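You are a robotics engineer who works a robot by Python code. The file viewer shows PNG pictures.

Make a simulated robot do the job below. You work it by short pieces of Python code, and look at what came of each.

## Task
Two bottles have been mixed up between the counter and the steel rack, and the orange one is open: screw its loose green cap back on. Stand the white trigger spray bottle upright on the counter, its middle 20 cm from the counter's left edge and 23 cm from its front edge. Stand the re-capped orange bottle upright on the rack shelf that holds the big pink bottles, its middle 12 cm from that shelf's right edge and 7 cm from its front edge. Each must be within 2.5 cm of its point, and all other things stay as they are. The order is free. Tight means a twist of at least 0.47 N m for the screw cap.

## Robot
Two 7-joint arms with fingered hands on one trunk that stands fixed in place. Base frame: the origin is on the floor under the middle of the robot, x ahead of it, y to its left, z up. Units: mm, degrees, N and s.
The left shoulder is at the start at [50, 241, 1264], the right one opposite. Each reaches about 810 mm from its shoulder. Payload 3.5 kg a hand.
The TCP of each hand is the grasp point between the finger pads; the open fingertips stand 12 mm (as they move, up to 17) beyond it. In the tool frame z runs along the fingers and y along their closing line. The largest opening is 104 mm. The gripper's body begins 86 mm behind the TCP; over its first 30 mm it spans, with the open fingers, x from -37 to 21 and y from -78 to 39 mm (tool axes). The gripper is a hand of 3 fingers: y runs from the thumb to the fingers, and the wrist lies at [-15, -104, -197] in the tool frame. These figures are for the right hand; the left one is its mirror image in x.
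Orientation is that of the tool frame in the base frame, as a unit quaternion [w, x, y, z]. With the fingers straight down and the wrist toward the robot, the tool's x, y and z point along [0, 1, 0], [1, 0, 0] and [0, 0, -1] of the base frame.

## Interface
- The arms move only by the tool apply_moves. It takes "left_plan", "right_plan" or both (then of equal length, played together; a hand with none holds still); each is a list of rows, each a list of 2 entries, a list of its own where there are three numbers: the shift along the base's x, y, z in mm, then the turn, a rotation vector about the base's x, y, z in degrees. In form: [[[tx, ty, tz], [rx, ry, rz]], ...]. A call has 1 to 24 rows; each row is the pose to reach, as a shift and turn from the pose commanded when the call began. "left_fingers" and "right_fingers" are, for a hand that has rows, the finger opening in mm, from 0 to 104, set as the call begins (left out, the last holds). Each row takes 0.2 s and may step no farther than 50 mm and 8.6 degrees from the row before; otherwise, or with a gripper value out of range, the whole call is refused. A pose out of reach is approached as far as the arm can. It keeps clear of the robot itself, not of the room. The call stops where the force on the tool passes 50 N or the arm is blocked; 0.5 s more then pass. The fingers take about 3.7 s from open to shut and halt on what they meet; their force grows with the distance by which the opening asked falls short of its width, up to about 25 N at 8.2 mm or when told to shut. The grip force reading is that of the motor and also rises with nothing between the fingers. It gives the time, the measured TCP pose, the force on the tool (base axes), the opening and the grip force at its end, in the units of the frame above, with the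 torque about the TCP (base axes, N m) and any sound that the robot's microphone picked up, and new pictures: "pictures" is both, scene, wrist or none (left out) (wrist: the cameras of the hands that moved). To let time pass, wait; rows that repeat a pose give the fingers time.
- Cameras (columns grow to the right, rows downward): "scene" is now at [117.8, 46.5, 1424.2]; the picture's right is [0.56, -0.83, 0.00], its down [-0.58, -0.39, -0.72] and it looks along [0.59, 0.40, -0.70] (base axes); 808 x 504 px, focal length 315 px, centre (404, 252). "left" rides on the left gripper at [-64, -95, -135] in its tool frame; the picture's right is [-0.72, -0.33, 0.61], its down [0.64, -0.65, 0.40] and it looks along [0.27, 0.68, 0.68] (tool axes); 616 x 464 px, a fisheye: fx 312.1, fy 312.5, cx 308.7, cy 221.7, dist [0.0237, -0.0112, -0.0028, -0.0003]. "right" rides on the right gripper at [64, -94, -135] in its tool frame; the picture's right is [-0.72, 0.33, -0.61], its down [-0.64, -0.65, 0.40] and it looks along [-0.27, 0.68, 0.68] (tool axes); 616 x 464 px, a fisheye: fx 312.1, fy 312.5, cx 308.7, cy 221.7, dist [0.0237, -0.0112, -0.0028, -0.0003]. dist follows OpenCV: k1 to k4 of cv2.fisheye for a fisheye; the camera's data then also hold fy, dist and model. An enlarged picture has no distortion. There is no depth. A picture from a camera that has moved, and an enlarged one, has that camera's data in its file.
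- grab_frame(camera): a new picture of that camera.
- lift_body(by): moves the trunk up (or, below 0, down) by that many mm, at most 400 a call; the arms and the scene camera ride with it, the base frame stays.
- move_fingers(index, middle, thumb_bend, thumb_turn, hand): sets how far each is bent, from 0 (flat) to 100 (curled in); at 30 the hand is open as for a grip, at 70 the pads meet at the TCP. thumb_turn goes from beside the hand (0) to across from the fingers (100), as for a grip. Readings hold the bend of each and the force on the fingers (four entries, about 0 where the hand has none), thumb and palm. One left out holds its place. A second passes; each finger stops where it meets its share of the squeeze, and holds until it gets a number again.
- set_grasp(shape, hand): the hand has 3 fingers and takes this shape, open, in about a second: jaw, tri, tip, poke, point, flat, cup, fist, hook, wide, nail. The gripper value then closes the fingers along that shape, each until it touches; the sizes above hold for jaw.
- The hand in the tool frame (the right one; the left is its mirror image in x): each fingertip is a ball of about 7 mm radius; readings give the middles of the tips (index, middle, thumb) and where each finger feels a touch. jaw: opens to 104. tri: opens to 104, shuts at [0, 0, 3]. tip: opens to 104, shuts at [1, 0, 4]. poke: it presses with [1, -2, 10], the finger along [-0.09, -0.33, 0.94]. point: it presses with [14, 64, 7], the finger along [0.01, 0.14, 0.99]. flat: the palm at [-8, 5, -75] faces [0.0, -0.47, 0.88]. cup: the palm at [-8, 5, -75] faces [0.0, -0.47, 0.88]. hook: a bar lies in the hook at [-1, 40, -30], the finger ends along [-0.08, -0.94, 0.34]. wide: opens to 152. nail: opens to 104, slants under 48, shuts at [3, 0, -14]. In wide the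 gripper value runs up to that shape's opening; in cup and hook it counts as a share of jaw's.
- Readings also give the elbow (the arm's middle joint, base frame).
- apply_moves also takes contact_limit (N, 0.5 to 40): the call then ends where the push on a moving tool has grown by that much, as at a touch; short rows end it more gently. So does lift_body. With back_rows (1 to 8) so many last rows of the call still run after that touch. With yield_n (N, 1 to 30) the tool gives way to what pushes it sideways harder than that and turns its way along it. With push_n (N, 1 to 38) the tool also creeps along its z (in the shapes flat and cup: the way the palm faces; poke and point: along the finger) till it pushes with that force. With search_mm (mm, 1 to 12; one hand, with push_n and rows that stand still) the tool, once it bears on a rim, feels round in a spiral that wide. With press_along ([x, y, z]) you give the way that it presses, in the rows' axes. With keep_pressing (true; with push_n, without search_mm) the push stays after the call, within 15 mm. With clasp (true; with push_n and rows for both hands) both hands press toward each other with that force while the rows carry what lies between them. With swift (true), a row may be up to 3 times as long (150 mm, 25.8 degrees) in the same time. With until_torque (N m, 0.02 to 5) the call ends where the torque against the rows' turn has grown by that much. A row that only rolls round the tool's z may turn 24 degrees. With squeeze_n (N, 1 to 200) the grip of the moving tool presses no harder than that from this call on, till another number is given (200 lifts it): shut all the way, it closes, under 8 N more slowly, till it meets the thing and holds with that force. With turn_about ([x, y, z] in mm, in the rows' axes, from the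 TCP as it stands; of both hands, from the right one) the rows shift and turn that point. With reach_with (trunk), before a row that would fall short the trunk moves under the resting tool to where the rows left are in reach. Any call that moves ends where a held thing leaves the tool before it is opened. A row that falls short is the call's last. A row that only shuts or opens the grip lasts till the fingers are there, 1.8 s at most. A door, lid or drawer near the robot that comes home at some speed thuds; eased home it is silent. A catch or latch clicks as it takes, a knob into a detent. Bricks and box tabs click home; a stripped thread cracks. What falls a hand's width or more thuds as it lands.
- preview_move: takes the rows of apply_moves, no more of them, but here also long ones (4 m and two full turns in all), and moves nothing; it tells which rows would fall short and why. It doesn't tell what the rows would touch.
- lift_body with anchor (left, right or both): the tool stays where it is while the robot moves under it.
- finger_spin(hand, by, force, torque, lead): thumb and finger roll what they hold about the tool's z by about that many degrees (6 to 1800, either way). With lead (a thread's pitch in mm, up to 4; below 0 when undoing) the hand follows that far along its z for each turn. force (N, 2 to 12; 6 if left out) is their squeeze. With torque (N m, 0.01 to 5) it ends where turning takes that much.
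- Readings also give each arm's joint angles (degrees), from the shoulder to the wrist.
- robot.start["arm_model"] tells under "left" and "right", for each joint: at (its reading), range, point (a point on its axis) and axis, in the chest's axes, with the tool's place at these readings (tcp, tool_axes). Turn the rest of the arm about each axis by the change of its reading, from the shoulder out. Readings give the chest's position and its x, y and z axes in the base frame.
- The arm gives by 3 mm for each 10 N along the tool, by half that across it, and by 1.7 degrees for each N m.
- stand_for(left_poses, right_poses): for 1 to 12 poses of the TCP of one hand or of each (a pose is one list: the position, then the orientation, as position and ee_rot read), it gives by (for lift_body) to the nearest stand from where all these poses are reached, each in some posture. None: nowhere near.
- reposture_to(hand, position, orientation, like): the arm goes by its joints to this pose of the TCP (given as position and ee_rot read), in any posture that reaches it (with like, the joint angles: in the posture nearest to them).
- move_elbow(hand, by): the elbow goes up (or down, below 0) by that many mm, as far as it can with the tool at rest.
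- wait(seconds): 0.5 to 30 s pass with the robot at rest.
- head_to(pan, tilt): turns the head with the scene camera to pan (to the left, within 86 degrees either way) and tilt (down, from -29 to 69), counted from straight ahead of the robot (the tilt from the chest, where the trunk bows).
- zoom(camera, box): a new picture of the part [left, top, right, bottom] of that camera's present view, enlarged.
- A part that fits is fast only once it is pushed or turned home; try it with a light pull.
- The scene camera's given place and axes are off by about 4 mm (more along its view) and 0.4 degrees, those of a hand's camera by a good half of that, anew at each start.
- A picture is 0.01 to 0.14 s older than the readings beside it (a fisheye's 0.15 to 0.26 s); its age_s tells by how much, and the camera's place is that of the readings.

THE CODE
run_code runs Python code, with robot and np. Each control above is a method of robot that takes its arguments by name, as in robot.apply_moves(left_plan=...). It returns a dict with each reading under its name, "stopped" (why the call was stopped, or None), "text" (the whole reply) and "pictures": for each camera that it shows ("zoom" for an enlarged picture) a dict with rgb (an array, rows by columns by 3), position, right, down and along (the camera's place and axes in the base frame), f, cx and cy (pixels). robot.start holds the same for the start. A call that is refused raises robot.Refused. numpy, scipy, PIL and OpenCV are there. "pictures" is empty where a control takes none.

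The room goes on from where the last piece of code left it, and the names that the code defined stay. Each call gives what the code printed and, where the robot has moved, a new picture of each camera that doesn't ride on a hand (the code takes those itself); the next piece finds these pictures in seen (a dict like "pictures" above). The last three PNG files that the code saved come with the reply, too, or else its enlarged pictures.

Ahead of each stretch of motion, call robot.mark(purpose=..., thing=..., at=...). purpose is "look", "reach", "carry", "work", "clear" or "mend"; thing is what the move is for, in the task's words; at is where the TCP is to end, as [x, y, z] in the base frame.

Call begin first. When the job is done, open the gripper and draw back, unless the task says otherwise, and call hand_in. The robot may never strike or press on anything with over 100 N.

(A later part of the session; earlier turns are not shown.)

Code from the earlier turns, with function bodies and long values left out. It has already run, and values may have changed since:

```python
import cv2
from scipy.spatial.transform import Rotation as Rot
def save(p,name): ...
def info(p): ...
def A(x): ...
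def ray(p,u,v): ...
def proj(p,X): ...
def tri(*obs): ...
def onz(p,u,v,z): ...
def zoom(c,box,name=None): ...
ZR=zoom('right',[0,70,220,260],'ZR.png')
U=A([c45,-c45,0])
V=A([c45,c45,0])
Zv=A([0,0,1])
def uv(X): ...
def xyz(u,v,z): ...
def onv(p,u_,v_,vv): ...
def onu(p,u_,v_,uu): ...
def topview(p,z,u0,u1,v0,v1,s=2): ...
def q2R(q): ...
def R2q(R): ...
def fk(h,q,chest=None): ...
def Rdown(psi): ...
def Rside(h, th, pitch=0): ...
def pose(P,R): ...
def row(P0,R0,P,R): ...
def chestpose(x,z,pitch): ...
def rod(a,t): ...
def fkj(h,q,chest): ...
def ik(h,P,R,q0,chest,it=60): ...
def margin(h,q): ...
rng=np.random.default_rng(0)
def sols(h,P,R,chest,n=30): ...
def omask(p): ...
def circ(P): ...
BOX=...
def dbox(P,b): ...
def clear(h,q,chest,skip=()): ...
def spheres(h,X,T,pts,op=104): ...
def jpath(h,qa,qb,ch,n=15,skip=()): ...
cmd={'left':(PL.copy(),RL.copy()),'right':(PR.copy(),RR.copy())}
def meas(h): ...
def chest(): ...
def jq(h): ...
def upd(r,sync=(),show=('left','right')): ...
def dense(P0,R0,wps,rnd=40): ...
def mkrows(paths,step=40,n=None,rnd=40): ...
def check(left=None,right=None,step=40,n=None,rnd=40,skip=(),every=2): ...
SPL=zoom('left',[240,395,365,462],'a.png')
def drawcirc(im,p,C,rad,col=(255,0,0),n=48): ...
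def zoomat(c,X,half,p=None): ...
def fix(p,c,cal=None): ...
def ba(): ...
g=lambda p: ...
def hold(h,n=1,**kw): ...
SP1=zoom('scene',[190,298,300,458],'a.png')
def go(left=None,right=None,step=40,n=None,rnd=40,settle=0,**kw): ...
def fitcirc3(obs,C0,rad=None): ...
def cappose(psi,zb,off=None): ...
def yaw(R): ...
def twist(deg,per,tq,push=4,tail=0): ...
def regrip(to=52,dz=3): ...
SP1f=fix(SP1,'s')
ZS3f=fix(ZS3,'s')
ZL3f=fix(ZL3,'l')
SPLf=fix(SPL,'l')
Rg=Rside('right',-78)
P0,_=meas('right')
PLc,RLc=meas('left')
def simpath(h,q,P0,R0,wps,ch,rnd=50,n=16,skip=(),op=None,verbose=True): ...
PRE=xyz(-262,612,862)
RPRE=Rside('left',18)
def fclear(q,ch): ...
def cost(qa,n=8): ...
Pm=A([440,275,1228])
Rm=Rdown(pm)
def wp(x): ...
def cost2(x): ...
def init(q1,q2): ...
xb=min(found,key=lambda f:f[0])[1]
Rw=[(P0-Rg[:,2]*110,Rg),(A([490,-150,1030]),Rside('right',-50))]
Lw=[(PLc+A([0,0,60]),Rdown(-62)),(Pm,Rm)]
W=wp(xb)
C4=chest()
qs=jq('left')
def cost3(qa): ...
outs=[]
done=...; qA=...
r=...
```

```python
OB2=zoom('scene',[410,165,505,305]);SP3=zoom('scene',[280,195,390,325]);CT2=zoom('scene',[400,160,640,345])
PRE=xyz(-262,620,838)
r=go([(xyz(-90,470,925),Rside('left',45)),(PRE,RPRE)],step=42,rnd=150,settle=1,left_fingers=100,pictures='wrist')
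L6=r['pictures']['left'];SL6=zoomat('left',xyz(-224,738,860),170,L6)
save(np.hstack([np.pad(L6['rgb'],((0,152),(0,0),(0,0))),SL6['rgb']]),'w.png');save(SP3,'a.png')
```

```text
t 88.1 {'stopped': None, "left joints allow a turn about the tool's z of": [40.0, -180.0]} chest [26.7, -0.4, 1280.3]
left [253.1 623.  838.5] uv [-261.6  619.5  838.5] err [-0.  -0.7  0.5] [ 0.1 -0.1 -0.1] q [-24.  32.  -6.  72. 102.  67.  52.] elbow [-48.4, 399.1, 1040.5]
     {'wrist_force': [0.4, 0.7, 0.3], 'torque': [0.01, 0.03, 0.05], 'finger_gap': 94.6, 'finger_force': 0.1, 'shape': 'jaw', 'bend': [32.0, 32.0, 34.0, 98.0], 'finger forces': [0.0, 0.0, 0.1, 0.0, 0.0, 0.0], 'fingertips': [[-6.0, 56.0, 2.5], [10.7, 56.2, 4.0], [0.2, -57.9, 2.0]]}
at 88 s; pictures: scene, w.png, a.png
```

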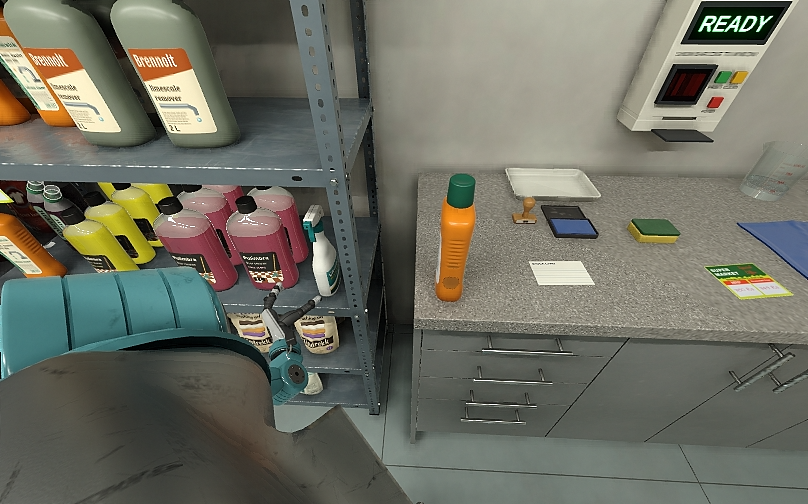

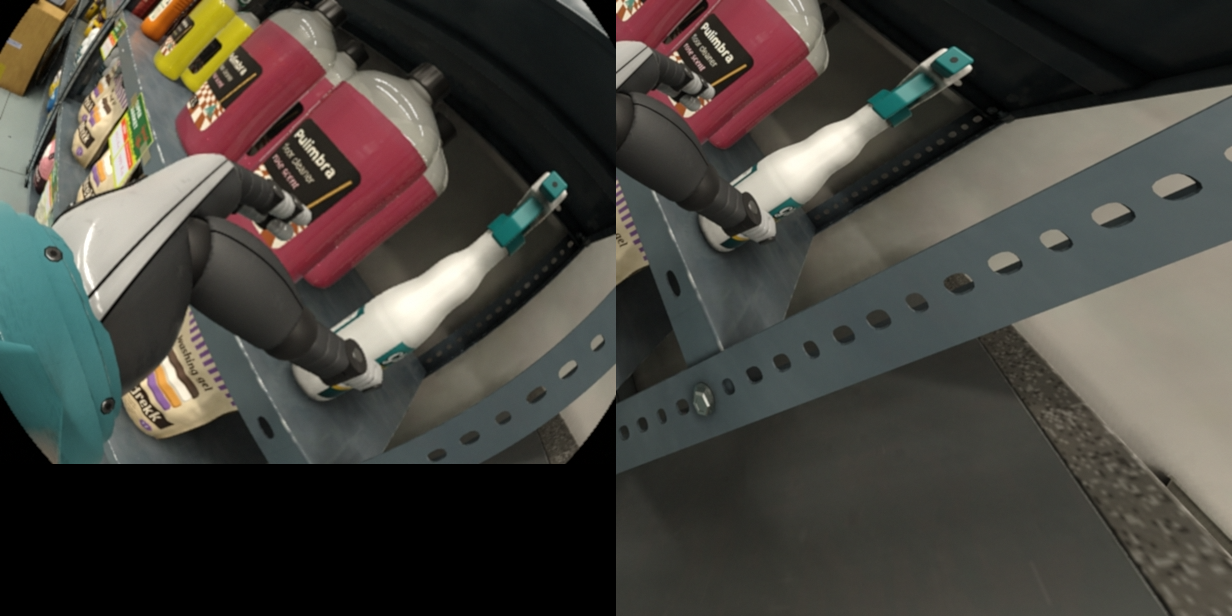

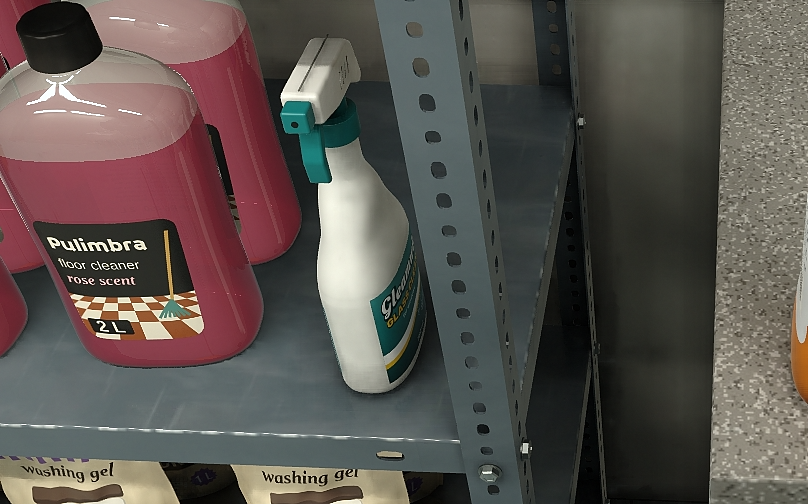

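```python
L6f=fix(L6,'l');SL6f=fix(SL6,'l');SP3f=fix(SP3,'s')
for n,o in dict(nozzle=[(SP1f,337,107),(ZS3f,260,140),(ZL3f,184,332),(SP3f,294,124),(SL6f,339,60)],slot=[(ZS3f,426,441),(ZL3f,466.5,257),(SP3f,390,454),(SL6f,57,283)],
  edge=[(ZS3f,492,414),(ZL3f,466,161),(SP3f,460,441),(SL6f,106,350)],bolt=[(ZS3f,527,440),(SP3f,488,473),(SL6f,88,400)],sidebolt=[(ZS3f,559,410),(ZL3f,464,72),(fix(ZR,'r'),5,416),(SP3f,526,449)]).items():
    X,e=tri(*o);print(n,uv(X),e)
def frontview(p,v,u0,u1,z0,z1,s=2):
    uu,zz=np.meshgrid(np.arange(u0,u1,1/s),np.arange(z1,z0,-1/s))
    X=uu.reshape(-1,1)*U+v*V+zz.reshape(-1,1)*Zv
    q=proj(p,X).reshape(*uu.shape,2).astype(np.float32);im=cv2.remap(p['rgb'],q[...,0],q[...,1],cv2.INTER_CUBIC)
    for u in range(int(np.ceil(u0/25)*25),u1,25):
        cv2.line(im,(int((u-u0)*s),0),(int((u-u0)*s),im.shape[0]),(255,255,0),1);cv2.putText(im,str(u),(int((u-u0)*s)+2,12),0,.4,(255,255,0))
    for z in range(int(np.ceil(z0/50)*50),z1,50):
        cv2.line(im,(0,int((z1-z)*s)),(im.shape[1],int((z1-z)*s)),(255,255,0),1);cv2.putText(im,str(z),(2,int((z1-z)*s)-2),0,.4,(255,255,0))
    return im
def sideview(p,u,v0,v1,z0,z1,s=2):
    vv,zz=np.meshgrid(np.arange(v0,v1,1/s),np.arange(z1,z0,-1/s))
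    X=vv.reshape(-1,1)*V+u*U+zz.reshape(-1,1)*Zv
    q=proj(p,X).reshape(*vv.shape,2).astype(np.float32);im=cv2.remap(p['rgb'],q[...,0],q[...,1],cv2.INTER_CUBIC)
    for v in range(int(np.ceil(v0/25)*25),v1,25):
        cv2.line(im,(int((v-v0)*s),0),(int((v-v0)*s),im.shape[0]),(255,255,0),1);cv2.putText(im,str(v),(int((v-v0)*s)+2,12),0,.4,(255,255,0))
    for z in range(int(np.ceil(z0/50)*50),z1,50):
        cv2.line(im,(0,int((z1-z)*s)),(im.shape[1],int((z1-z)*s)),(255,255,0),1);cv2.putText(im,str(z),(2,int((z1-z)*s)-2),0,.4,(255,255,0))
    return im
save(np.hstack([frontview(L6f,735,-350,-130,700,1040,2.5),sideview(SP3f,-223,660,820,700,1040,2.5),sideview(SP1f,-223,660,820,700,1040,2.5)]),'a.png')
print('shelf right edge',[uv(onz(L6f,*q,734)) for q in [(424,377),(385,447)]],[uv(onz(SP3f,*q,734)) for q in [(573,90),(527,340)]],'base front',uv(onz(L6f,301,386,734)))
```

```text
nozzle [-222.4  681.7  997.2] [1.1, 1.1, 0.9, 0.5, 0.5]
slot [-202.1  649.7  721.9] [1.6, 0.3, 0.9, 2.1]
edge [-149.3  651.2  739.9] [1.3, 1.7, 1.7, 1.9]
bolt [-130.   644.2  712. ] [2.4, 1.1, 3.4]
sidebolt [-106.8  668.5  708.1] [0.8, 1.1, 1.7, 0.7]
shelf right edge [array([-110.8, 1071.5,  734. ]), array([-110.2,  781.6,  734. ])] [array([-114.8, 1082.4,  734. ]), array([-114.8,  753.2,  734. ])] base front [-220.   708.2  734. ]
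at 88 s; pictures: a.png
```

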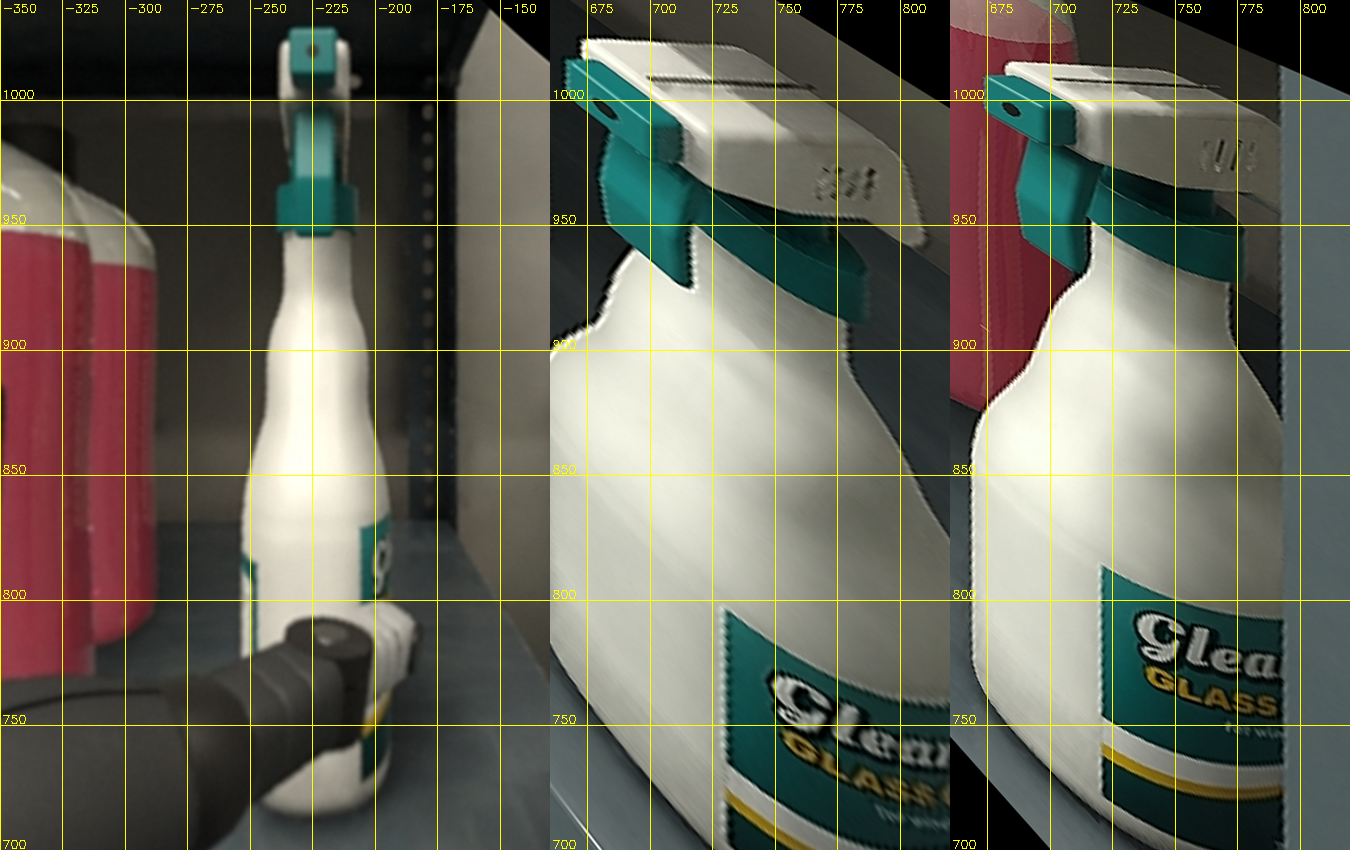

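```python
def az(p,x,y): o,d=ray(p,x,y);return np.arctan2(d@U,d@V)
def vmid(p,a,b,u=-223.5):
    m=(az(p,*a)+az(p,*b))/2;o=uv(p['position']);v=o[1]+(u-o[0])/np.tan(m);return round(v,1),round(abs(az(p,*a)-az(p,*b))*np.hypot(v-o[1],u-o[0]),1),round(np.degrees(m),1)
print('SP3 nozzle',vmid(SP3f,(294,124),(294,124)),'body',vmid(SP3f,(323,310),(425,315)),vmid(SP3f,(338,362),(425,315)))
print('ZS3 nozzle',vmid(ZS3f,(260,140),(260,140)),'body',vmid(ZS3f,(326,305),(441,325)),vmid(ZS3f,(350,352),(441,325)))
print('SP1 neck',vmid(SP1f,(378,152),(427,145)),'shoulder',vmid(SP1f,(371,235),(451,200)),'SP3 shoulder',vmid(SP3f,(319,225),(395,195)))
im=[]
for p,pf in ((SP3,SP3f),(SP1,SP1f)):
    i=p['rgb'].copy();a=np.linspace(0,2*np.pi,60)
    for z in (748,838):
        for x,y in proj(pf,[xyz(-223.5+29.5*np.cos(t),738+51*np.sin(t),z) for t in a]): cv2.circle(i,(int(x),int(y)),1,(255,0,0),-1)
    drawcirc(i,pf,xyz(-223.5,745,944),16);im.append(i[:,230:560])
i=SPL['rgb'].copy()
for z in (748,838):
    for x,y in proj(SPLf,[xyz(-223.5+29.5*np.cos(t),738+51*np.sin(t),z) for t in a]): cv2.circle(i,(int(x),int(y)),1,(255,0,0),-1)
drawcirc(i,SPLf,xyz(-223.5,745,944),16);im.append(i[:504])
save(np.hstack(im),'a.png')
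BOX['shelf']=((-1100,-112),(651,1070),(700,738))
PS=xyz(-223.5,737,838)-RPRE[:,2]*4
check([(xyz(-236,680,838),RPRE),(PS,RPRE)],step=25,skip=('spray',),every=1)
```

```text
SP3 nozzle (np.float64(683.0), np.float64(0.0), np.float64(-24.1)) body (np.float64(736.9), np.float64(71.1), np.float64(-22.2)) (np.float64(737.4), np.float64(70.8), np.float64(-22.2))
ZS3 nozzle (np.float64(682.7), np.float64(0.0), np.float64(-26.0)) body (np.float64(730.3), np.float64(66.2), np.float64(-24.2)) (np.float64(729.1), np.float64(67.1), np.float64(-24.3))
SP1 neck (np.float64(743.9), np.float64(27.5), np.float64(-29.6)) shoulder (np.float64(742.2), np.float64(47.6), np.float64(-29.6)) SP3 shoulder (np.float64(748.1), np.float64(55.2), np.float64(-21.9))
rows 7 every row is in reach
left fingertips at the last pose, as now bent (base frame): [[337.0, 729.0, 844.0], [337.0, 730.0, 827.0], [388.0, 627.0, 838.0]]
  left 0 [-258.  628.  838.] [-22.  33.  -5.  71. 103.  67.  51.] 0 (45, 'finger', 'pink')
  left 1 [-251.  646.  838.] [-19.  33.  -6.  68. 103.  65.  50.] 0 (31, 'finger', 'pink')
  left 2 [-242.  667.  838.] [-14.  33.  -6.  64. 103.  63.  50.] 0 (20, 'finger', 'pink')
  left 3 [-235.  689.  838.] [-10.  34.  -7.  60. 103.  61.  50.] 0 (17, 'finger', 'post')
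  left 4 [-229.  712.  838.] [ -5.  34.  -8.  54. 102.  59.  51.] 0 (11, 'finger', 'post')
  left 5 [-226.  726.  838.] [ -1.  34.  -9.  50. 101.  58.  53.] 0 (15, 'finger', 'post')
  left 6 [-225.  733.  838.] [  1.  34. -10.  48. 101.  57.  53.] 0 (14, 'finger', 'post')
at 88 s; pictures: scene, a.png
```

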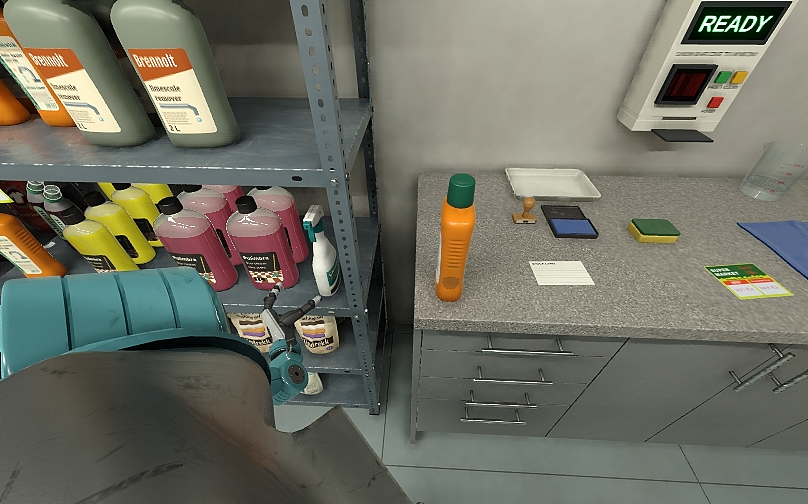

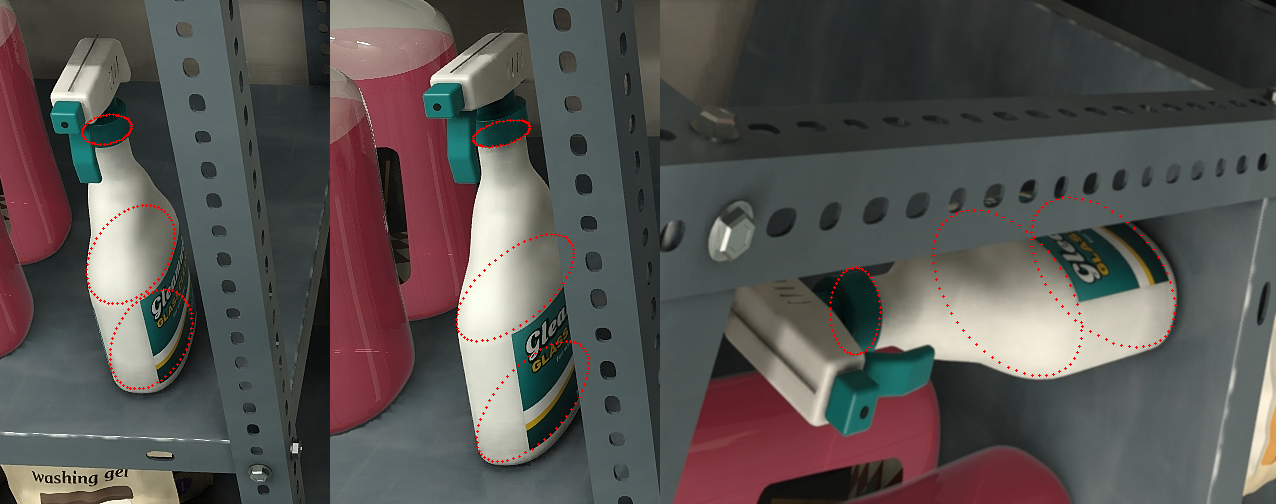

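```python
PS=xyz(-223.5,739,839)-RPRE[:,2]*4
r=go([(xyz(-239,680,839),RPRE),(PS,RPRE)],step=25,left_fingers=86)
assert not r['stopped'] and max(r['left_finger forces'])<1
r=hold('left',1,left_fingers=0)
if r['left_finger_force']<22: r=hold('left',1,left_fingers=0)
L7=robot.grab_frame(camera='left')['pictures']['left'];save(L7,'w.png')
SP4=zoom('scene',[260,195,400,345],'a.png')
```

```text
t 90.0 {'stopped': None, "left joints allow a turn about the tool's z of": [10.0, -150.0]} chest [26.6, -0.4, 1280.6]
left [360.4 680.2 839.7] uv [-226.1  735.8  839.7] err [-0.5  1.4  0.7] [ 0.  -0.2 -0.2] q [  1.  34. -10.  47. 100.  57.  54.] elbow [59.2, 407.1, 1025.0]
     {'wrist_force': [1.3, 0.0, 0.1], 'torque': [-0.01, -0.01, 0.0], 'finger_gap': 85.5, 'finger_force': 0.1, 'shape': 'jaw', 'bend': [37.0, 37.0, 38.0, 98.0], 'finger forces': [0.0, 0.0, 0.0, 0.0, 0.1, 0.0], 'fingertips': [[-6.5, 49.9, 3.3], [10.4, 50.0, 3.7], [-0.3, -49.7, 2.7]]}
t 92.0 {'stopped': None, "left joints allow a turn about the tool's z of": [10.0, -150.0]} chest [26.6, -0.5, 1280.6]
left [360.5 680.  839.5] uv [-225.9  735.7  839.5] err [-0.4  1.2  0.5] [ 0.3 -0.   0.1] q [  1.  34. -10.  47. 100.  57.  54.] elbow [61.6, 403.2, 1025.4]
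     {'wrist_force': [0.2, -0.6, 0.6], 'mean force': [-0.04, -0.19, 0.12], 'torque': [0.03, 0.01, 0.05], 'finger_gap': 49.0, 'finger_force': 24.5, 'shape': 'jaw', 'bend': [50.0, 50.0, 53.0, 100.0], 'finger forces': [15.2, 8.8, 0.0, 0.0, 23.8, 0.0], 'fingertips': [[-5.8, 32.6, 4.1], [10.6, 33.5, 4.8], [0.1, -34.9, 2.6]], 'touch': [[-5.8, 28.7, 5.0], [10.5, 29.1, 5.3], [-0.2, -29.9, -1.1]]}
at 92 s; pictures: scene, w.png, a.png
```

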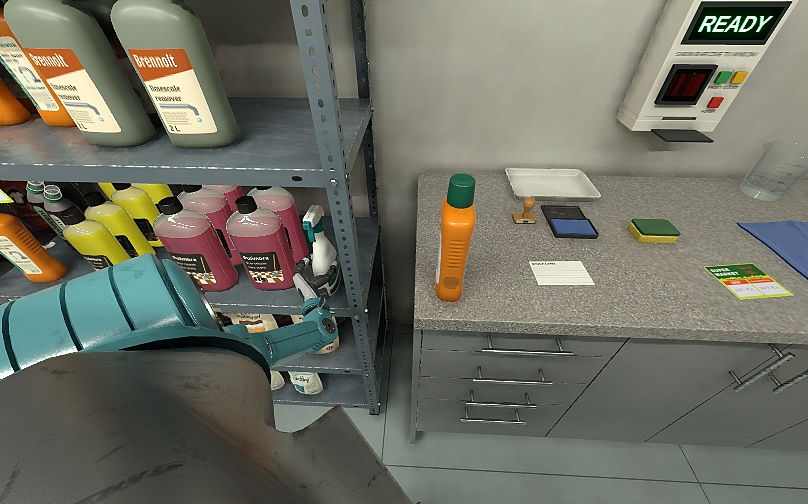

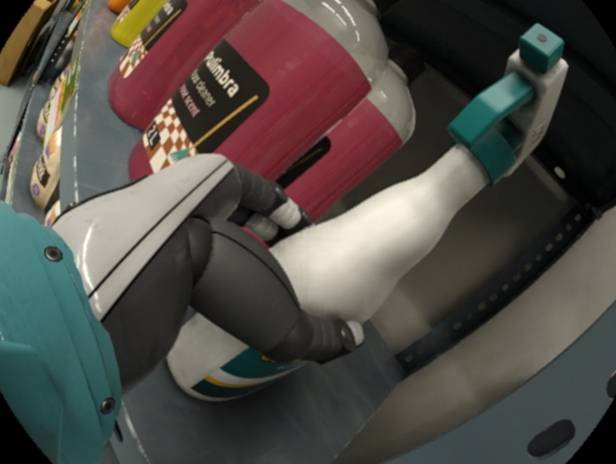

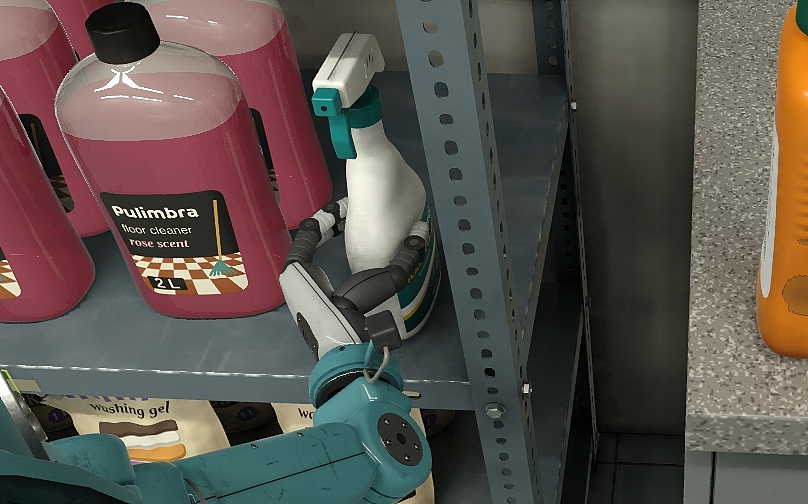

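```python
P_,R_=meas('left');sprT=R_.T@(xyz(-223.5,738,738)-P_);print(sprT)
TGT=xyz(231,735,908)
robot.mark(purpose='carry',thing='white trigger spray bottle',at=(TGT+A([0,0,101])).round().tolist())
r=go([(PS+A([0,0,22])-V*3-U*2,RPRE)],n=3,settle=1,pictures='wrist')
L8=r['pictures']['left'];save(np.hstack([L7['rgb'],L8['rgb']]),'w.png')
S2=robot.grab_frame(camera='scene')['pictures']['scene'];CT2f=fix(CT2,'s');OB2f=fix(OB2,'s')
save(np.hstack([CT2['rgb'],OB2['rgb'][:,200:600]]),'a.png')
```

```text
[101.49972749  -1.99378883   2.65071927]
t 93.0 {'stopped': None, "left joints allow a turn about the tool's z of": [30.0, -60.0]} chest [27.2, 1.3, 1281.5]
left [356.7 679.8 860.3] uv [-228.5  732.9  860.3] err [-0.7  1.7 -0.7] [ 0.   0.2 -0.1] q [ -5.  36.  -6.  58. 105.  57.  46.] elbow [36.9, 412.4, 1034.1]
     {'wrist_force': [0.0, -0.6, -8.4], 'torque': [-0.04, 0.04, 0.01], 'finger_gap': 48.2, 'finger_force': 25.1, 'shape': 'jaw', 'bend': [51.0, 50.0, 55.0, 100.0], 'finger forces': [14.5, 9.6, 0.0, 0.1, 24.4, 0.0], 'fingertips': [[-4.7, 31.5, 4.8], [12.0, 33.8, 3.8], [2.7, -34.0, 3.0]], 'touch': [[-4.1, 27.8, 4.8], [12.0, 28.4, 4.5], [3.4, -29.4, 0.1]]}
at 93 s; pictures: scene, w.png, a.png
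```

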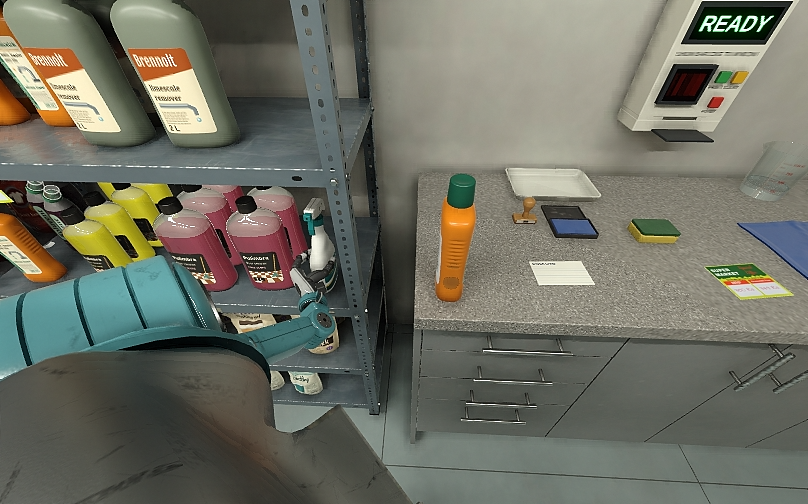

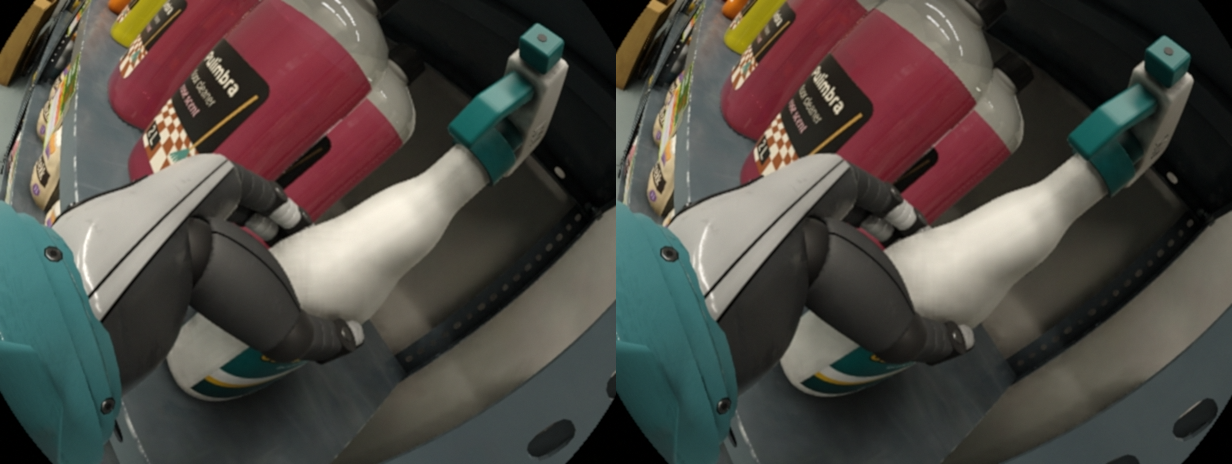

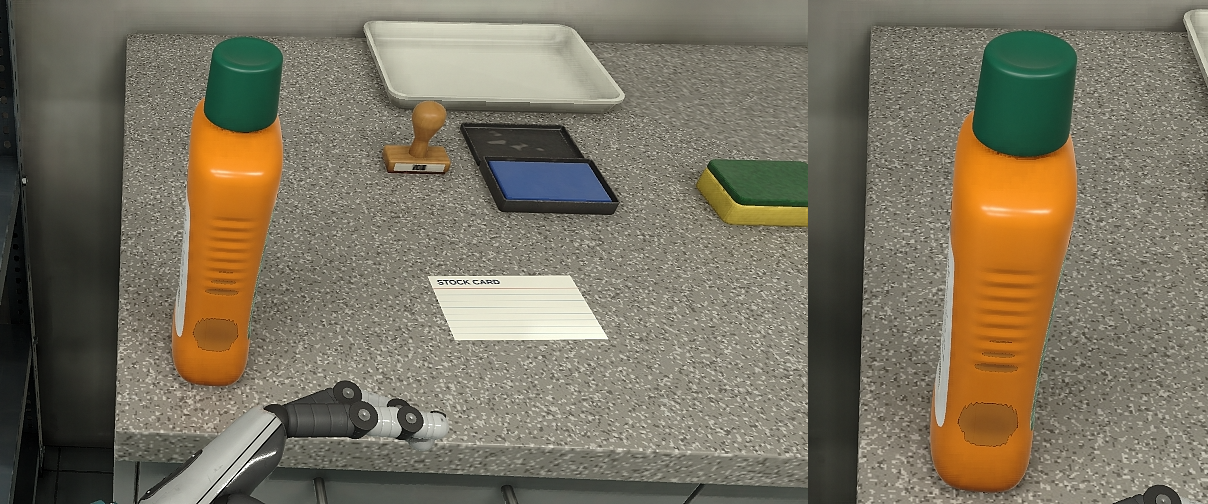

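```python
print('counter edges',[uv(onz(CT2f,*q,908)).tolist() for q in [(114,429),(126,36),(807,458),(500,446)]],'card',uv(onz(CT2f,455,340,908)))
def objclear(P,R,offT,a,b,hgt,dth,skip=()):
    B=P+R@offT;f=Rot.from_rotvec([0,0,np.radians(dth)]).apply(R[:,2]);s=np.cross(f,Zv);t=np.linspace(0,2*np.pi,24)
    pts=A([B+f*b*np.cos(x)+s*a*np.sin(x)+Zv*z for x in t for z in np.linspace(0,hgt,8)])
    return min((round(float(dbox(pts,bx).min())),n) for n,bx in BOX.items() if n not in skip)
del BOX['spray'];BOX['stamp']=((300,368),(840,880),(908,985))
RPL=Rside('left',18);PPL=TGT-RPL@sprT
W1=[(xyz(-244,640,875),RPRE),(xyz(-240,560,905),Rside('left',20)),(xyz(-110,478,1000),Rside('left',33)),(xyz(40,458,1040),Rside('left',42)),(xyz(185,458,1045),Rside('left',42)),(xyz(275,545,1048),Rside('left',30)),(xyz(262,680,1045),Rside('left',20)),(PPL+A([0,0,18]),RPL)]
check(W1,step=46,rnd=60,every=1)
rows,poses=mkrows({'left':W1},46,None,60)
print([objclear(P,R,sprT,31,53,275,18) for P,R in poses['left']])
```

```text
counter edges [[29.6, 506.1, 908.0], [28.9, 1114.9, 908.0], [535.6, 504.9, 908.0], [315.0, 504.7, 908.0]] card [309.9 609.1 908. ]
rows 24 every row is in reach
left fingertips at the last pose, as now bent (base frame): [[669.0, 387.0, 1033.0], [668.0, 389.0, 1016.0], [698.0, 328.0, 1025.0]]
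  left 0 [-230.  715.  864.] [ -9.  35.  -5.  64. 106.  59.  45.] 0 (13, 'finger', 'post')
  left 1 [-236.  680.  869.] [-17.  35.  -3.  73. 107.  62.  43.] 0 (17, 'finger', 'post')
  left 2 [-241.  637.  879.] [-26.  34.  -1.  83. 107.  67.  41.] 0 (32, 'finger', 'post')
  left 3 [-240.  596.  892.] [-34.  33.  -1.  93. 106.  70.  40.] 0 (66, 'finger', 'post')
  left 4 [-227.  562.  911.] [-40.  32.  -1. 101. 104.  73.  37.] 0 (96, 'finger', 'post')
  left 5 [-202.  537.  932.] [-44.  31.  -2. 110. 102.  75.  33.] 0 (117, 'finger', 'post')
  left 6 [-171.  516.  956.] [-46.  31.  -4. 117. 100.  76.  28.] 0 (108, 'finger', 'post')
  left 7 [-138.  497.  979.] [-47.  30.  -7. 124.  98.  77.  23.] 0 (108, 'finger', 'post')
  left 8 [-102.  482.  998.] [-45.  29. -11. 129.  96.  77.  16.] 0 (116, 'finger', 'post')
  left 9 [ -62.  472. 1013.] [-41.  27. -16. 132.  95.  76.   9.] 0 (122, 'finger', 'counter')
  left 10 [ -20.  466. 1024.] [-35.  24. -20. 133.  94.  74.   2.] 0 (111, 'finger', 'orange')
  left 11 [  24.  461. 1034.] [-28.  21. -25. 133.  94.  73.  -5.] 0 (87, 'finger', 'orange')
  left 12 [  67.  459. 1040.] [-21.  16. -28. 130.  94.  73. -11.] 0 (49, 'finger', 'orange')
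  left 13 [ 112.  458. 1042.] [-14.  10. -31. 125.  93.  73. -15.] 0 (27, 'finger', 'orange')
  left 14 [ 155.  461. 1044.] [ -7.   4. -33. 118.  92.  73. -17.] 0 (24, 'finger', 'orange')
  left 15 [ 194.  475. 1045.] [  1.  -1. -32. 109.  92.  74. -17.] 0 (19, 'finger', 'orange')
  left 16 [ 228.  500. 1046.] [  9.  -6. -30.  98.  91.  76. -16.] 0 (29, 'finger', 'orange')
  left 17 [ 255.  533. 1047.] [ 18.  -9. -27.  86.  91.  78. -13.] 0 (46, 'finger', 'orange')
  left 18 [ 268.  571. 1047.] [ 26. -11. -23.  75.  91.  79.  -9.] 0 (52, 'finger', 'orange')
  left 19 [ 268.  614. 1046.] [ 33. -10. -19.  65.  92.  79.  -5.] 0 (54, 'finger', 'orange')
  left 20 [ 262.  657. 1044.] [ 40.  -8. -16.  54.  93.  78.  -1.] 0 (49, 'finger', 'orange')
  left 21 [ 248.  698. 1037.] [ 46.  -6. -14.  43.  94.  77.   5.] 0 (38, 'finger', 'orange')
  left 22 [ 235.  722. 1031.] [ 50.  -4. -13.  35.  94.  75.  10.] 0 (37, 'finger', 'orange')
  left 23 [ 228.  733. 1028.] [ 52.  -4. -13.  30.  94.  74.  13.] 0 (32, 'finger', 'orange')
[(24, 'shelf'), (30, 'shelf'), (39, 'shelf'), (53, 'shelf'), (49, 'upshelf'), (60, 'upshelf'), (77, 'post'), (97, 'post'), (97, 'counter'), (58, 'counter'), (22, 'counter'), (24, 'counter'), (30, 'counter'), (32, 'orange'), (34, 'counter'), (36, 'counter'), (37, 'counter'), (38, 'counter'), (38, 'counter'), (37, 'counter'), (34, 'counter'), (28, 'counter'), (22, 'counter'), (18, 'counter')]
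at 93 s; pictures: scene
```

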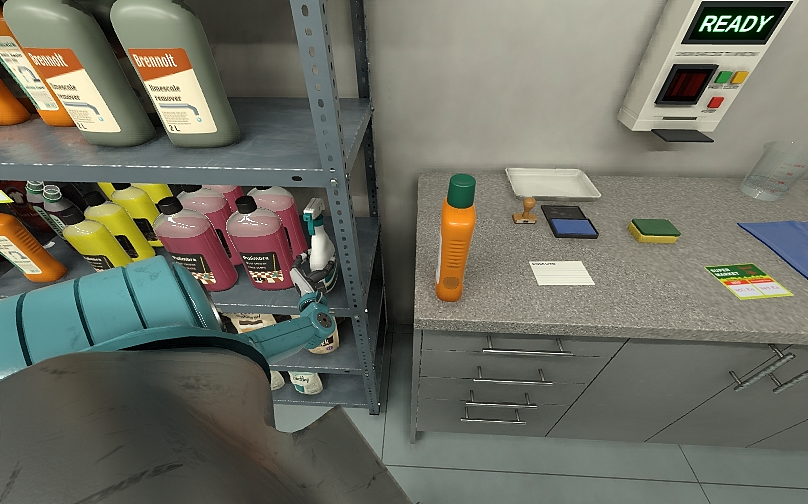

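```python
TGT=xyz(230,735,908);PPL=TGT-RPL@sprT
W1=[(xyz(-244,640,875),RPRE),(xyz(-240,560,905),Rside('left',20)),(xyz(-100,470,1020),Rside('left',33))]
r=go(W1,step=36,rnd=60,pictures='wrist')
L9=r['pictures']['left'];save(np.hstack([L8['rgb'],L9['rgb']]),'w.png')
W2=[(xyz(30,452,1046),Rside('left',41)),(xyz(200,450,1046),Rside('left',41)),(xyz(278,545,1048),Rside('left',30)),(xyz(262,680,1045),Rside('left',20)),(PPL+A([0,0,16]),RPL)]
check(W2,step=34,rnd=60,every=2)
```

```text
t 96.0 {'stopped': None, "left joints allow a turn about the tool's z of": [230.0, -20.0]} chest [27.3, 0.9, 1281.5]
left [ 260.6  402.4 1019.2] uv [-100.3  468.8 1019.2] err [-1.  -0.7 -0.8] [-0.   0.1  0. ] q [-47.  30. -12. 134.  96.  79.  13.] elbow [-142.9, 385.2, 1094.8]
     {'wrist_force': [0.3, 0.4, -7.7], 'torque': [-0.01, 0.01, 0.0], 'finger_gap': 47.7, 'finger_force': 25.2, 'shape': 'jaw', 'bend': [51.0, 50.0, 57.0, 100.0], 'finger forces': [14.6, 9.6, 0.0, 0.1, 24.4, 0.0], 'fingertips': [[-4.7, 31.5, 4.8], [11.5, 32.8, 3.6], [2.3, -34.4, 2.4]], 'touch': [[-5.1, 28.0, 5.0], [11.6, 29.2, 5.0], [2.3, -29.5, -1.0]]}
rows 21 every row is in reach
left fingertips at the last pose, as now bent (base frame): [[668.0, 388.0, 1031.0], [668.0, 389.0, 1014.0], [697.0, 329.0, 1024.0]]
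  left 0 [ -87.  468. 1023.] [-45.  29. -14. 135.  95.  78.  11.] 0 (129, 'finger', 'post')
  left 2 [ -30.  460. 1034.] [-37.  25. -21. 136.  94.  77.   1.] 0 (119, 'finger', 'orange')
  left 4 [  35.  454. 1043.] [-26.  19. -27. 134.  93.  75.  -8.] 0 (81, 'finger', 'orange')
  left 6 [ 100.  451. 1046.] [-16.  11. -32. 127.  92.  74. -15.] 0 (37, 'finger', 'orange')
  left 8 [ 164.  453. 1046.] [ -6.   2. -34. 116.  91.  75. -17.] 0 (33, 'finger', 'orange')
  left 10 [ 218.  477. 1047.] [  5.  -5. -33. 103.  90.  76. -17.] 0 (36, 'finger', 'orange')
  left 12 [ 258.  526. 1047.] [ 18. -10. -27.  86.  90.  78. -13.] 0 (49, 'finger', 'orange')
  left 14 [ 272.  585. 1047.] [ 29. -11. -22.  71.  91.  79.  -8.] 0 (56, 'finger', 'orange')
  left 16 [ 264.  649. 1045.] [ 39.  -9. -17.  56.  93.  78.  -1.] 0 (51, 'finger', 'orange')
  left 18 [ 242.  708. 1034.] [ 48.  -5. -14.  40.  94.  76.   7.] 0 (37, 'finger', 'orange')
  left 20 [ 227.  733. 1026.] [ 52.  -3. -13.  30.  94.  74.  13.] 0 (31, 'finger', 'orange')
at 96 s; pictures: scene, w.png
```

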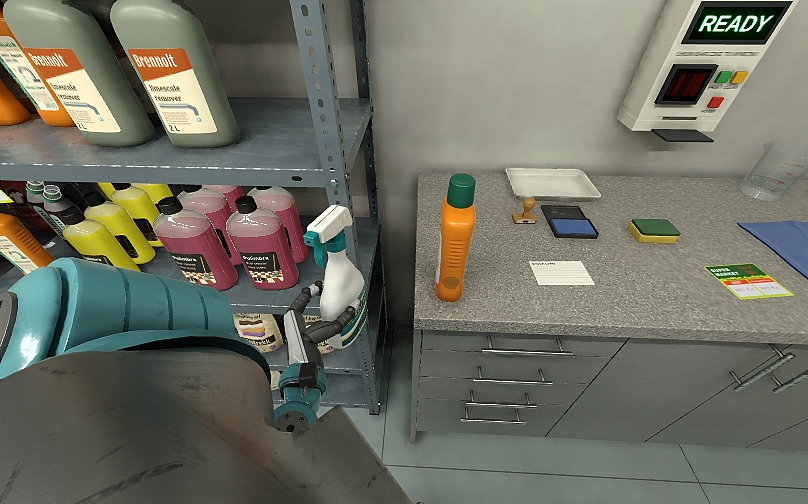

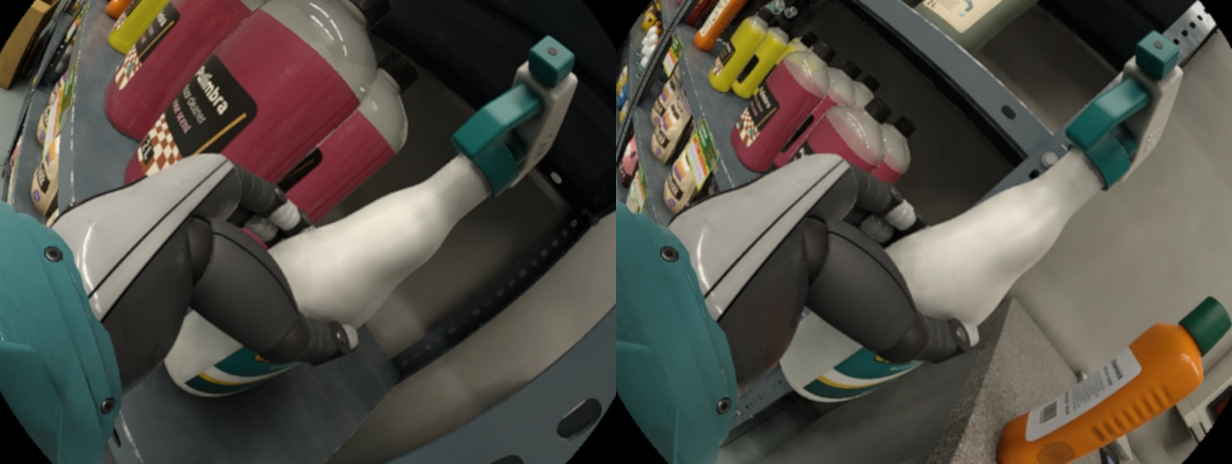

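```python
r=go(W2,step=34,rnd=60,settle=1,pictures='wrist')
L10=r['pictures']['left'];R10=robot.grab_frame(camera='right')['pictures']['right'];save(np.hstack([L10['rgb'],R10['rgb']]),'w.png')
Z=zoom('scene',[410,110,640,330]);Zf=fix(Z,'s');im=Z['rgb'].copy()
def drawell(im,pf,C,a,b,th=0,col=(255,0,0)):
    f=V*np.cos(np.radians(th))+U*np.sin(np.radians(th));s=np.cross(f,Zv)
    for x,y in proj(pf,[C+s*a*np.cos(t)+f*b*np.sin(t) for t in np.linspace(0,2*np.pi,50)]): cv2.circle(im,(int(round(x)),int(round(y))),1,col,-1)
P_,R_=meas('left');B=P_+R_@sprT
drawell(im,Zf,B+10*Zv,29.5,51);drawcirc(im,Zf,B+7*V+206*Zv,16);drawcirc(im,Zf,TGT,25,(0,255,0));save(im,'a.png')
```

```text
t 101.3 {'stopped': None, "left joints allow a turn about the tool's z of": [10.0, -100.0]} chest [27.7, 0.8, 1281.5]
left [ 678.9  358.5 1023.6] uv [ 226.6  733.6 1023.6] err [-0.2  0.8 -1.9] [-0.1  0.3 -0.2] q [ 52.   0. -26.  33. 107.  78.  12.] elbow [288.2, 230.8, 1095.7]
     {'wrist_force': [-0.1, 0.3, -8.0], 'torque': [0.0, 0.03, -0.01], 'finger_gap': 47.7, 'finger_force': 24.5, 'shape': 'jaw', 'bend': [51.0, 50.0, 55.0, 100.0], 'finger forces': [14.4, 9.9, 0.1, 0.1, 24.3, 0.1], 'fingertips': [[-4.7, 31.5, 4.8], [11.5, 32.8, 3.6], [-0.3, -34.2, 4.0]], 'touch': [[-4.4, 28.0, 4.6], [13.3, 28.2, 4.6], [0.4, -30.9, -0.3]]}
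at 101 s; pictures: scene, w.png, a.png
```

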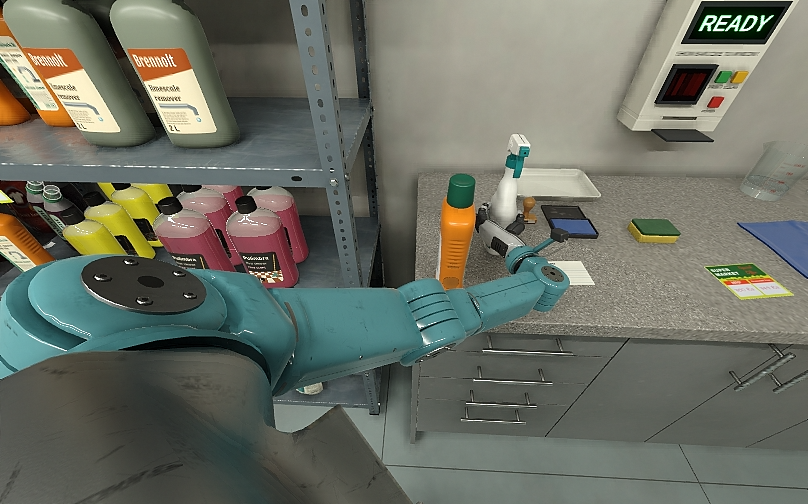

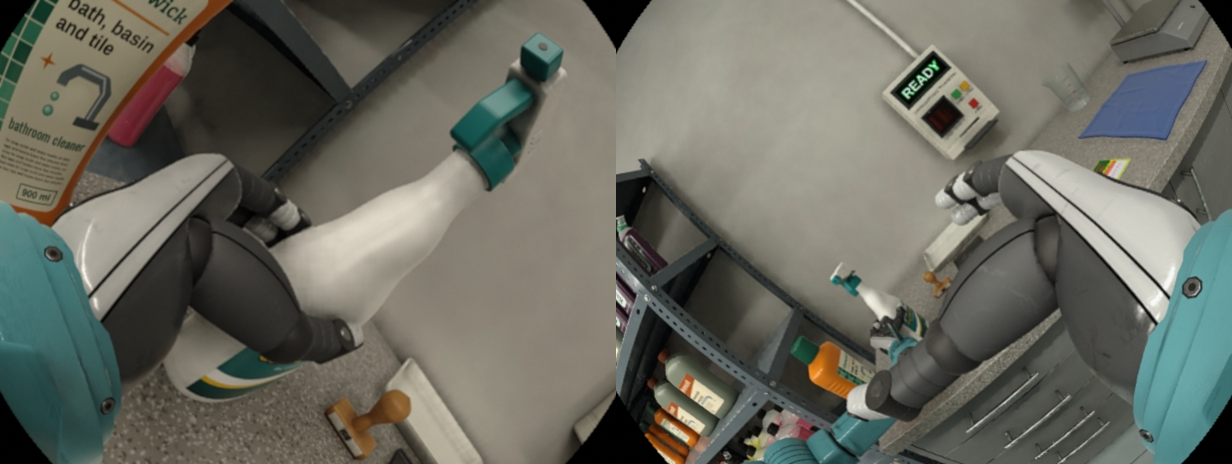

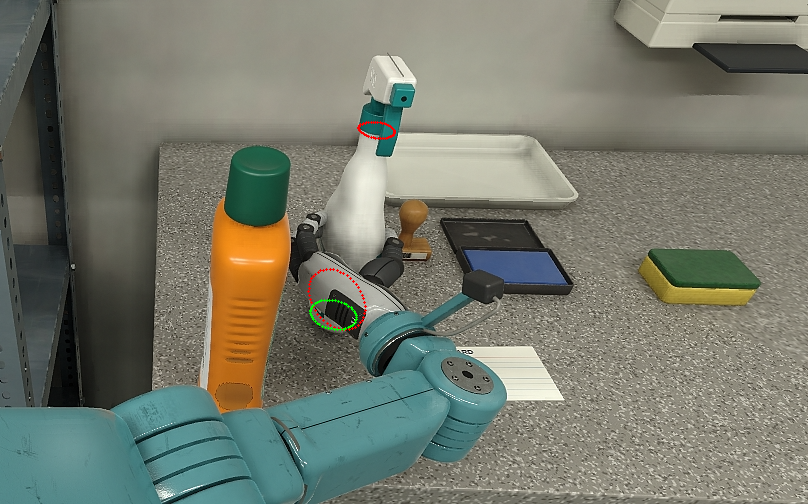

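```python
r=go([(PPL+A([0,0,-8]),RPL)],n=8,contact_limit=7,pictures='wrist')
P_,R_=meas('left');print(uv(P_+R_@sprT))
save(np.hstack([L7['rgb'],r['pictures']['left']['rgb']]),'w.png')
```

```text
t 103.3 {'stopped': "stopped in row 8 (left hand): the force on the tool changed by as much as was asked; the commanded pose now lies on the row's line, as far along as the tool got", 'left hand out of reach, approached as far as the arm can': 'row 8 (row 8: the arm is stretched; short by 3.0 mm and 0.0 degrees)', "left joints allow a turn about the tool's z of": [0.0, -100.0], 'stopped in row 8 (left hand)': "the force on the tool changed by as much as was asked; the commanded pose now lies on the row's line, as far along as the tool got"} chest [27.4, -2.1, 1280.6]
left [ 679.   357.4 1009.3] uv [ 227.4  732.8 1009.3] err [0. 0. 0.] [0. 0. 0.] q [ 58.  -3. -26.  16. 104.  76.  22.] elbow [302.0, 213.1, 1121.8]
     {'wrist_force': [-1.1, 0.4, -1.2], 'torque': [0.06, 0.05, 0.02], 'finger_gap': 47.7, 'finger_force': 24.5, 'shape': 'jaw', 'bend': [51.0, 50.0, 55.0, 100.0], 'finger forces': [16.4, 8.7, 0.0, 0.0, 24.1, 0.1], 'fingertips': [[-6.4, 32.7, 4.4], [11.1, 32.9, 3.4], [-1.3, -33.4, 2.9]], 'touch': [[-6.6, 28.3, 4.8], [11.0, 28.2, 5.5], [-1.6, -29.9, 0.2]]}
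[229.7 734.7 907.8]
at 103 s; pictures: scene, w.png
```

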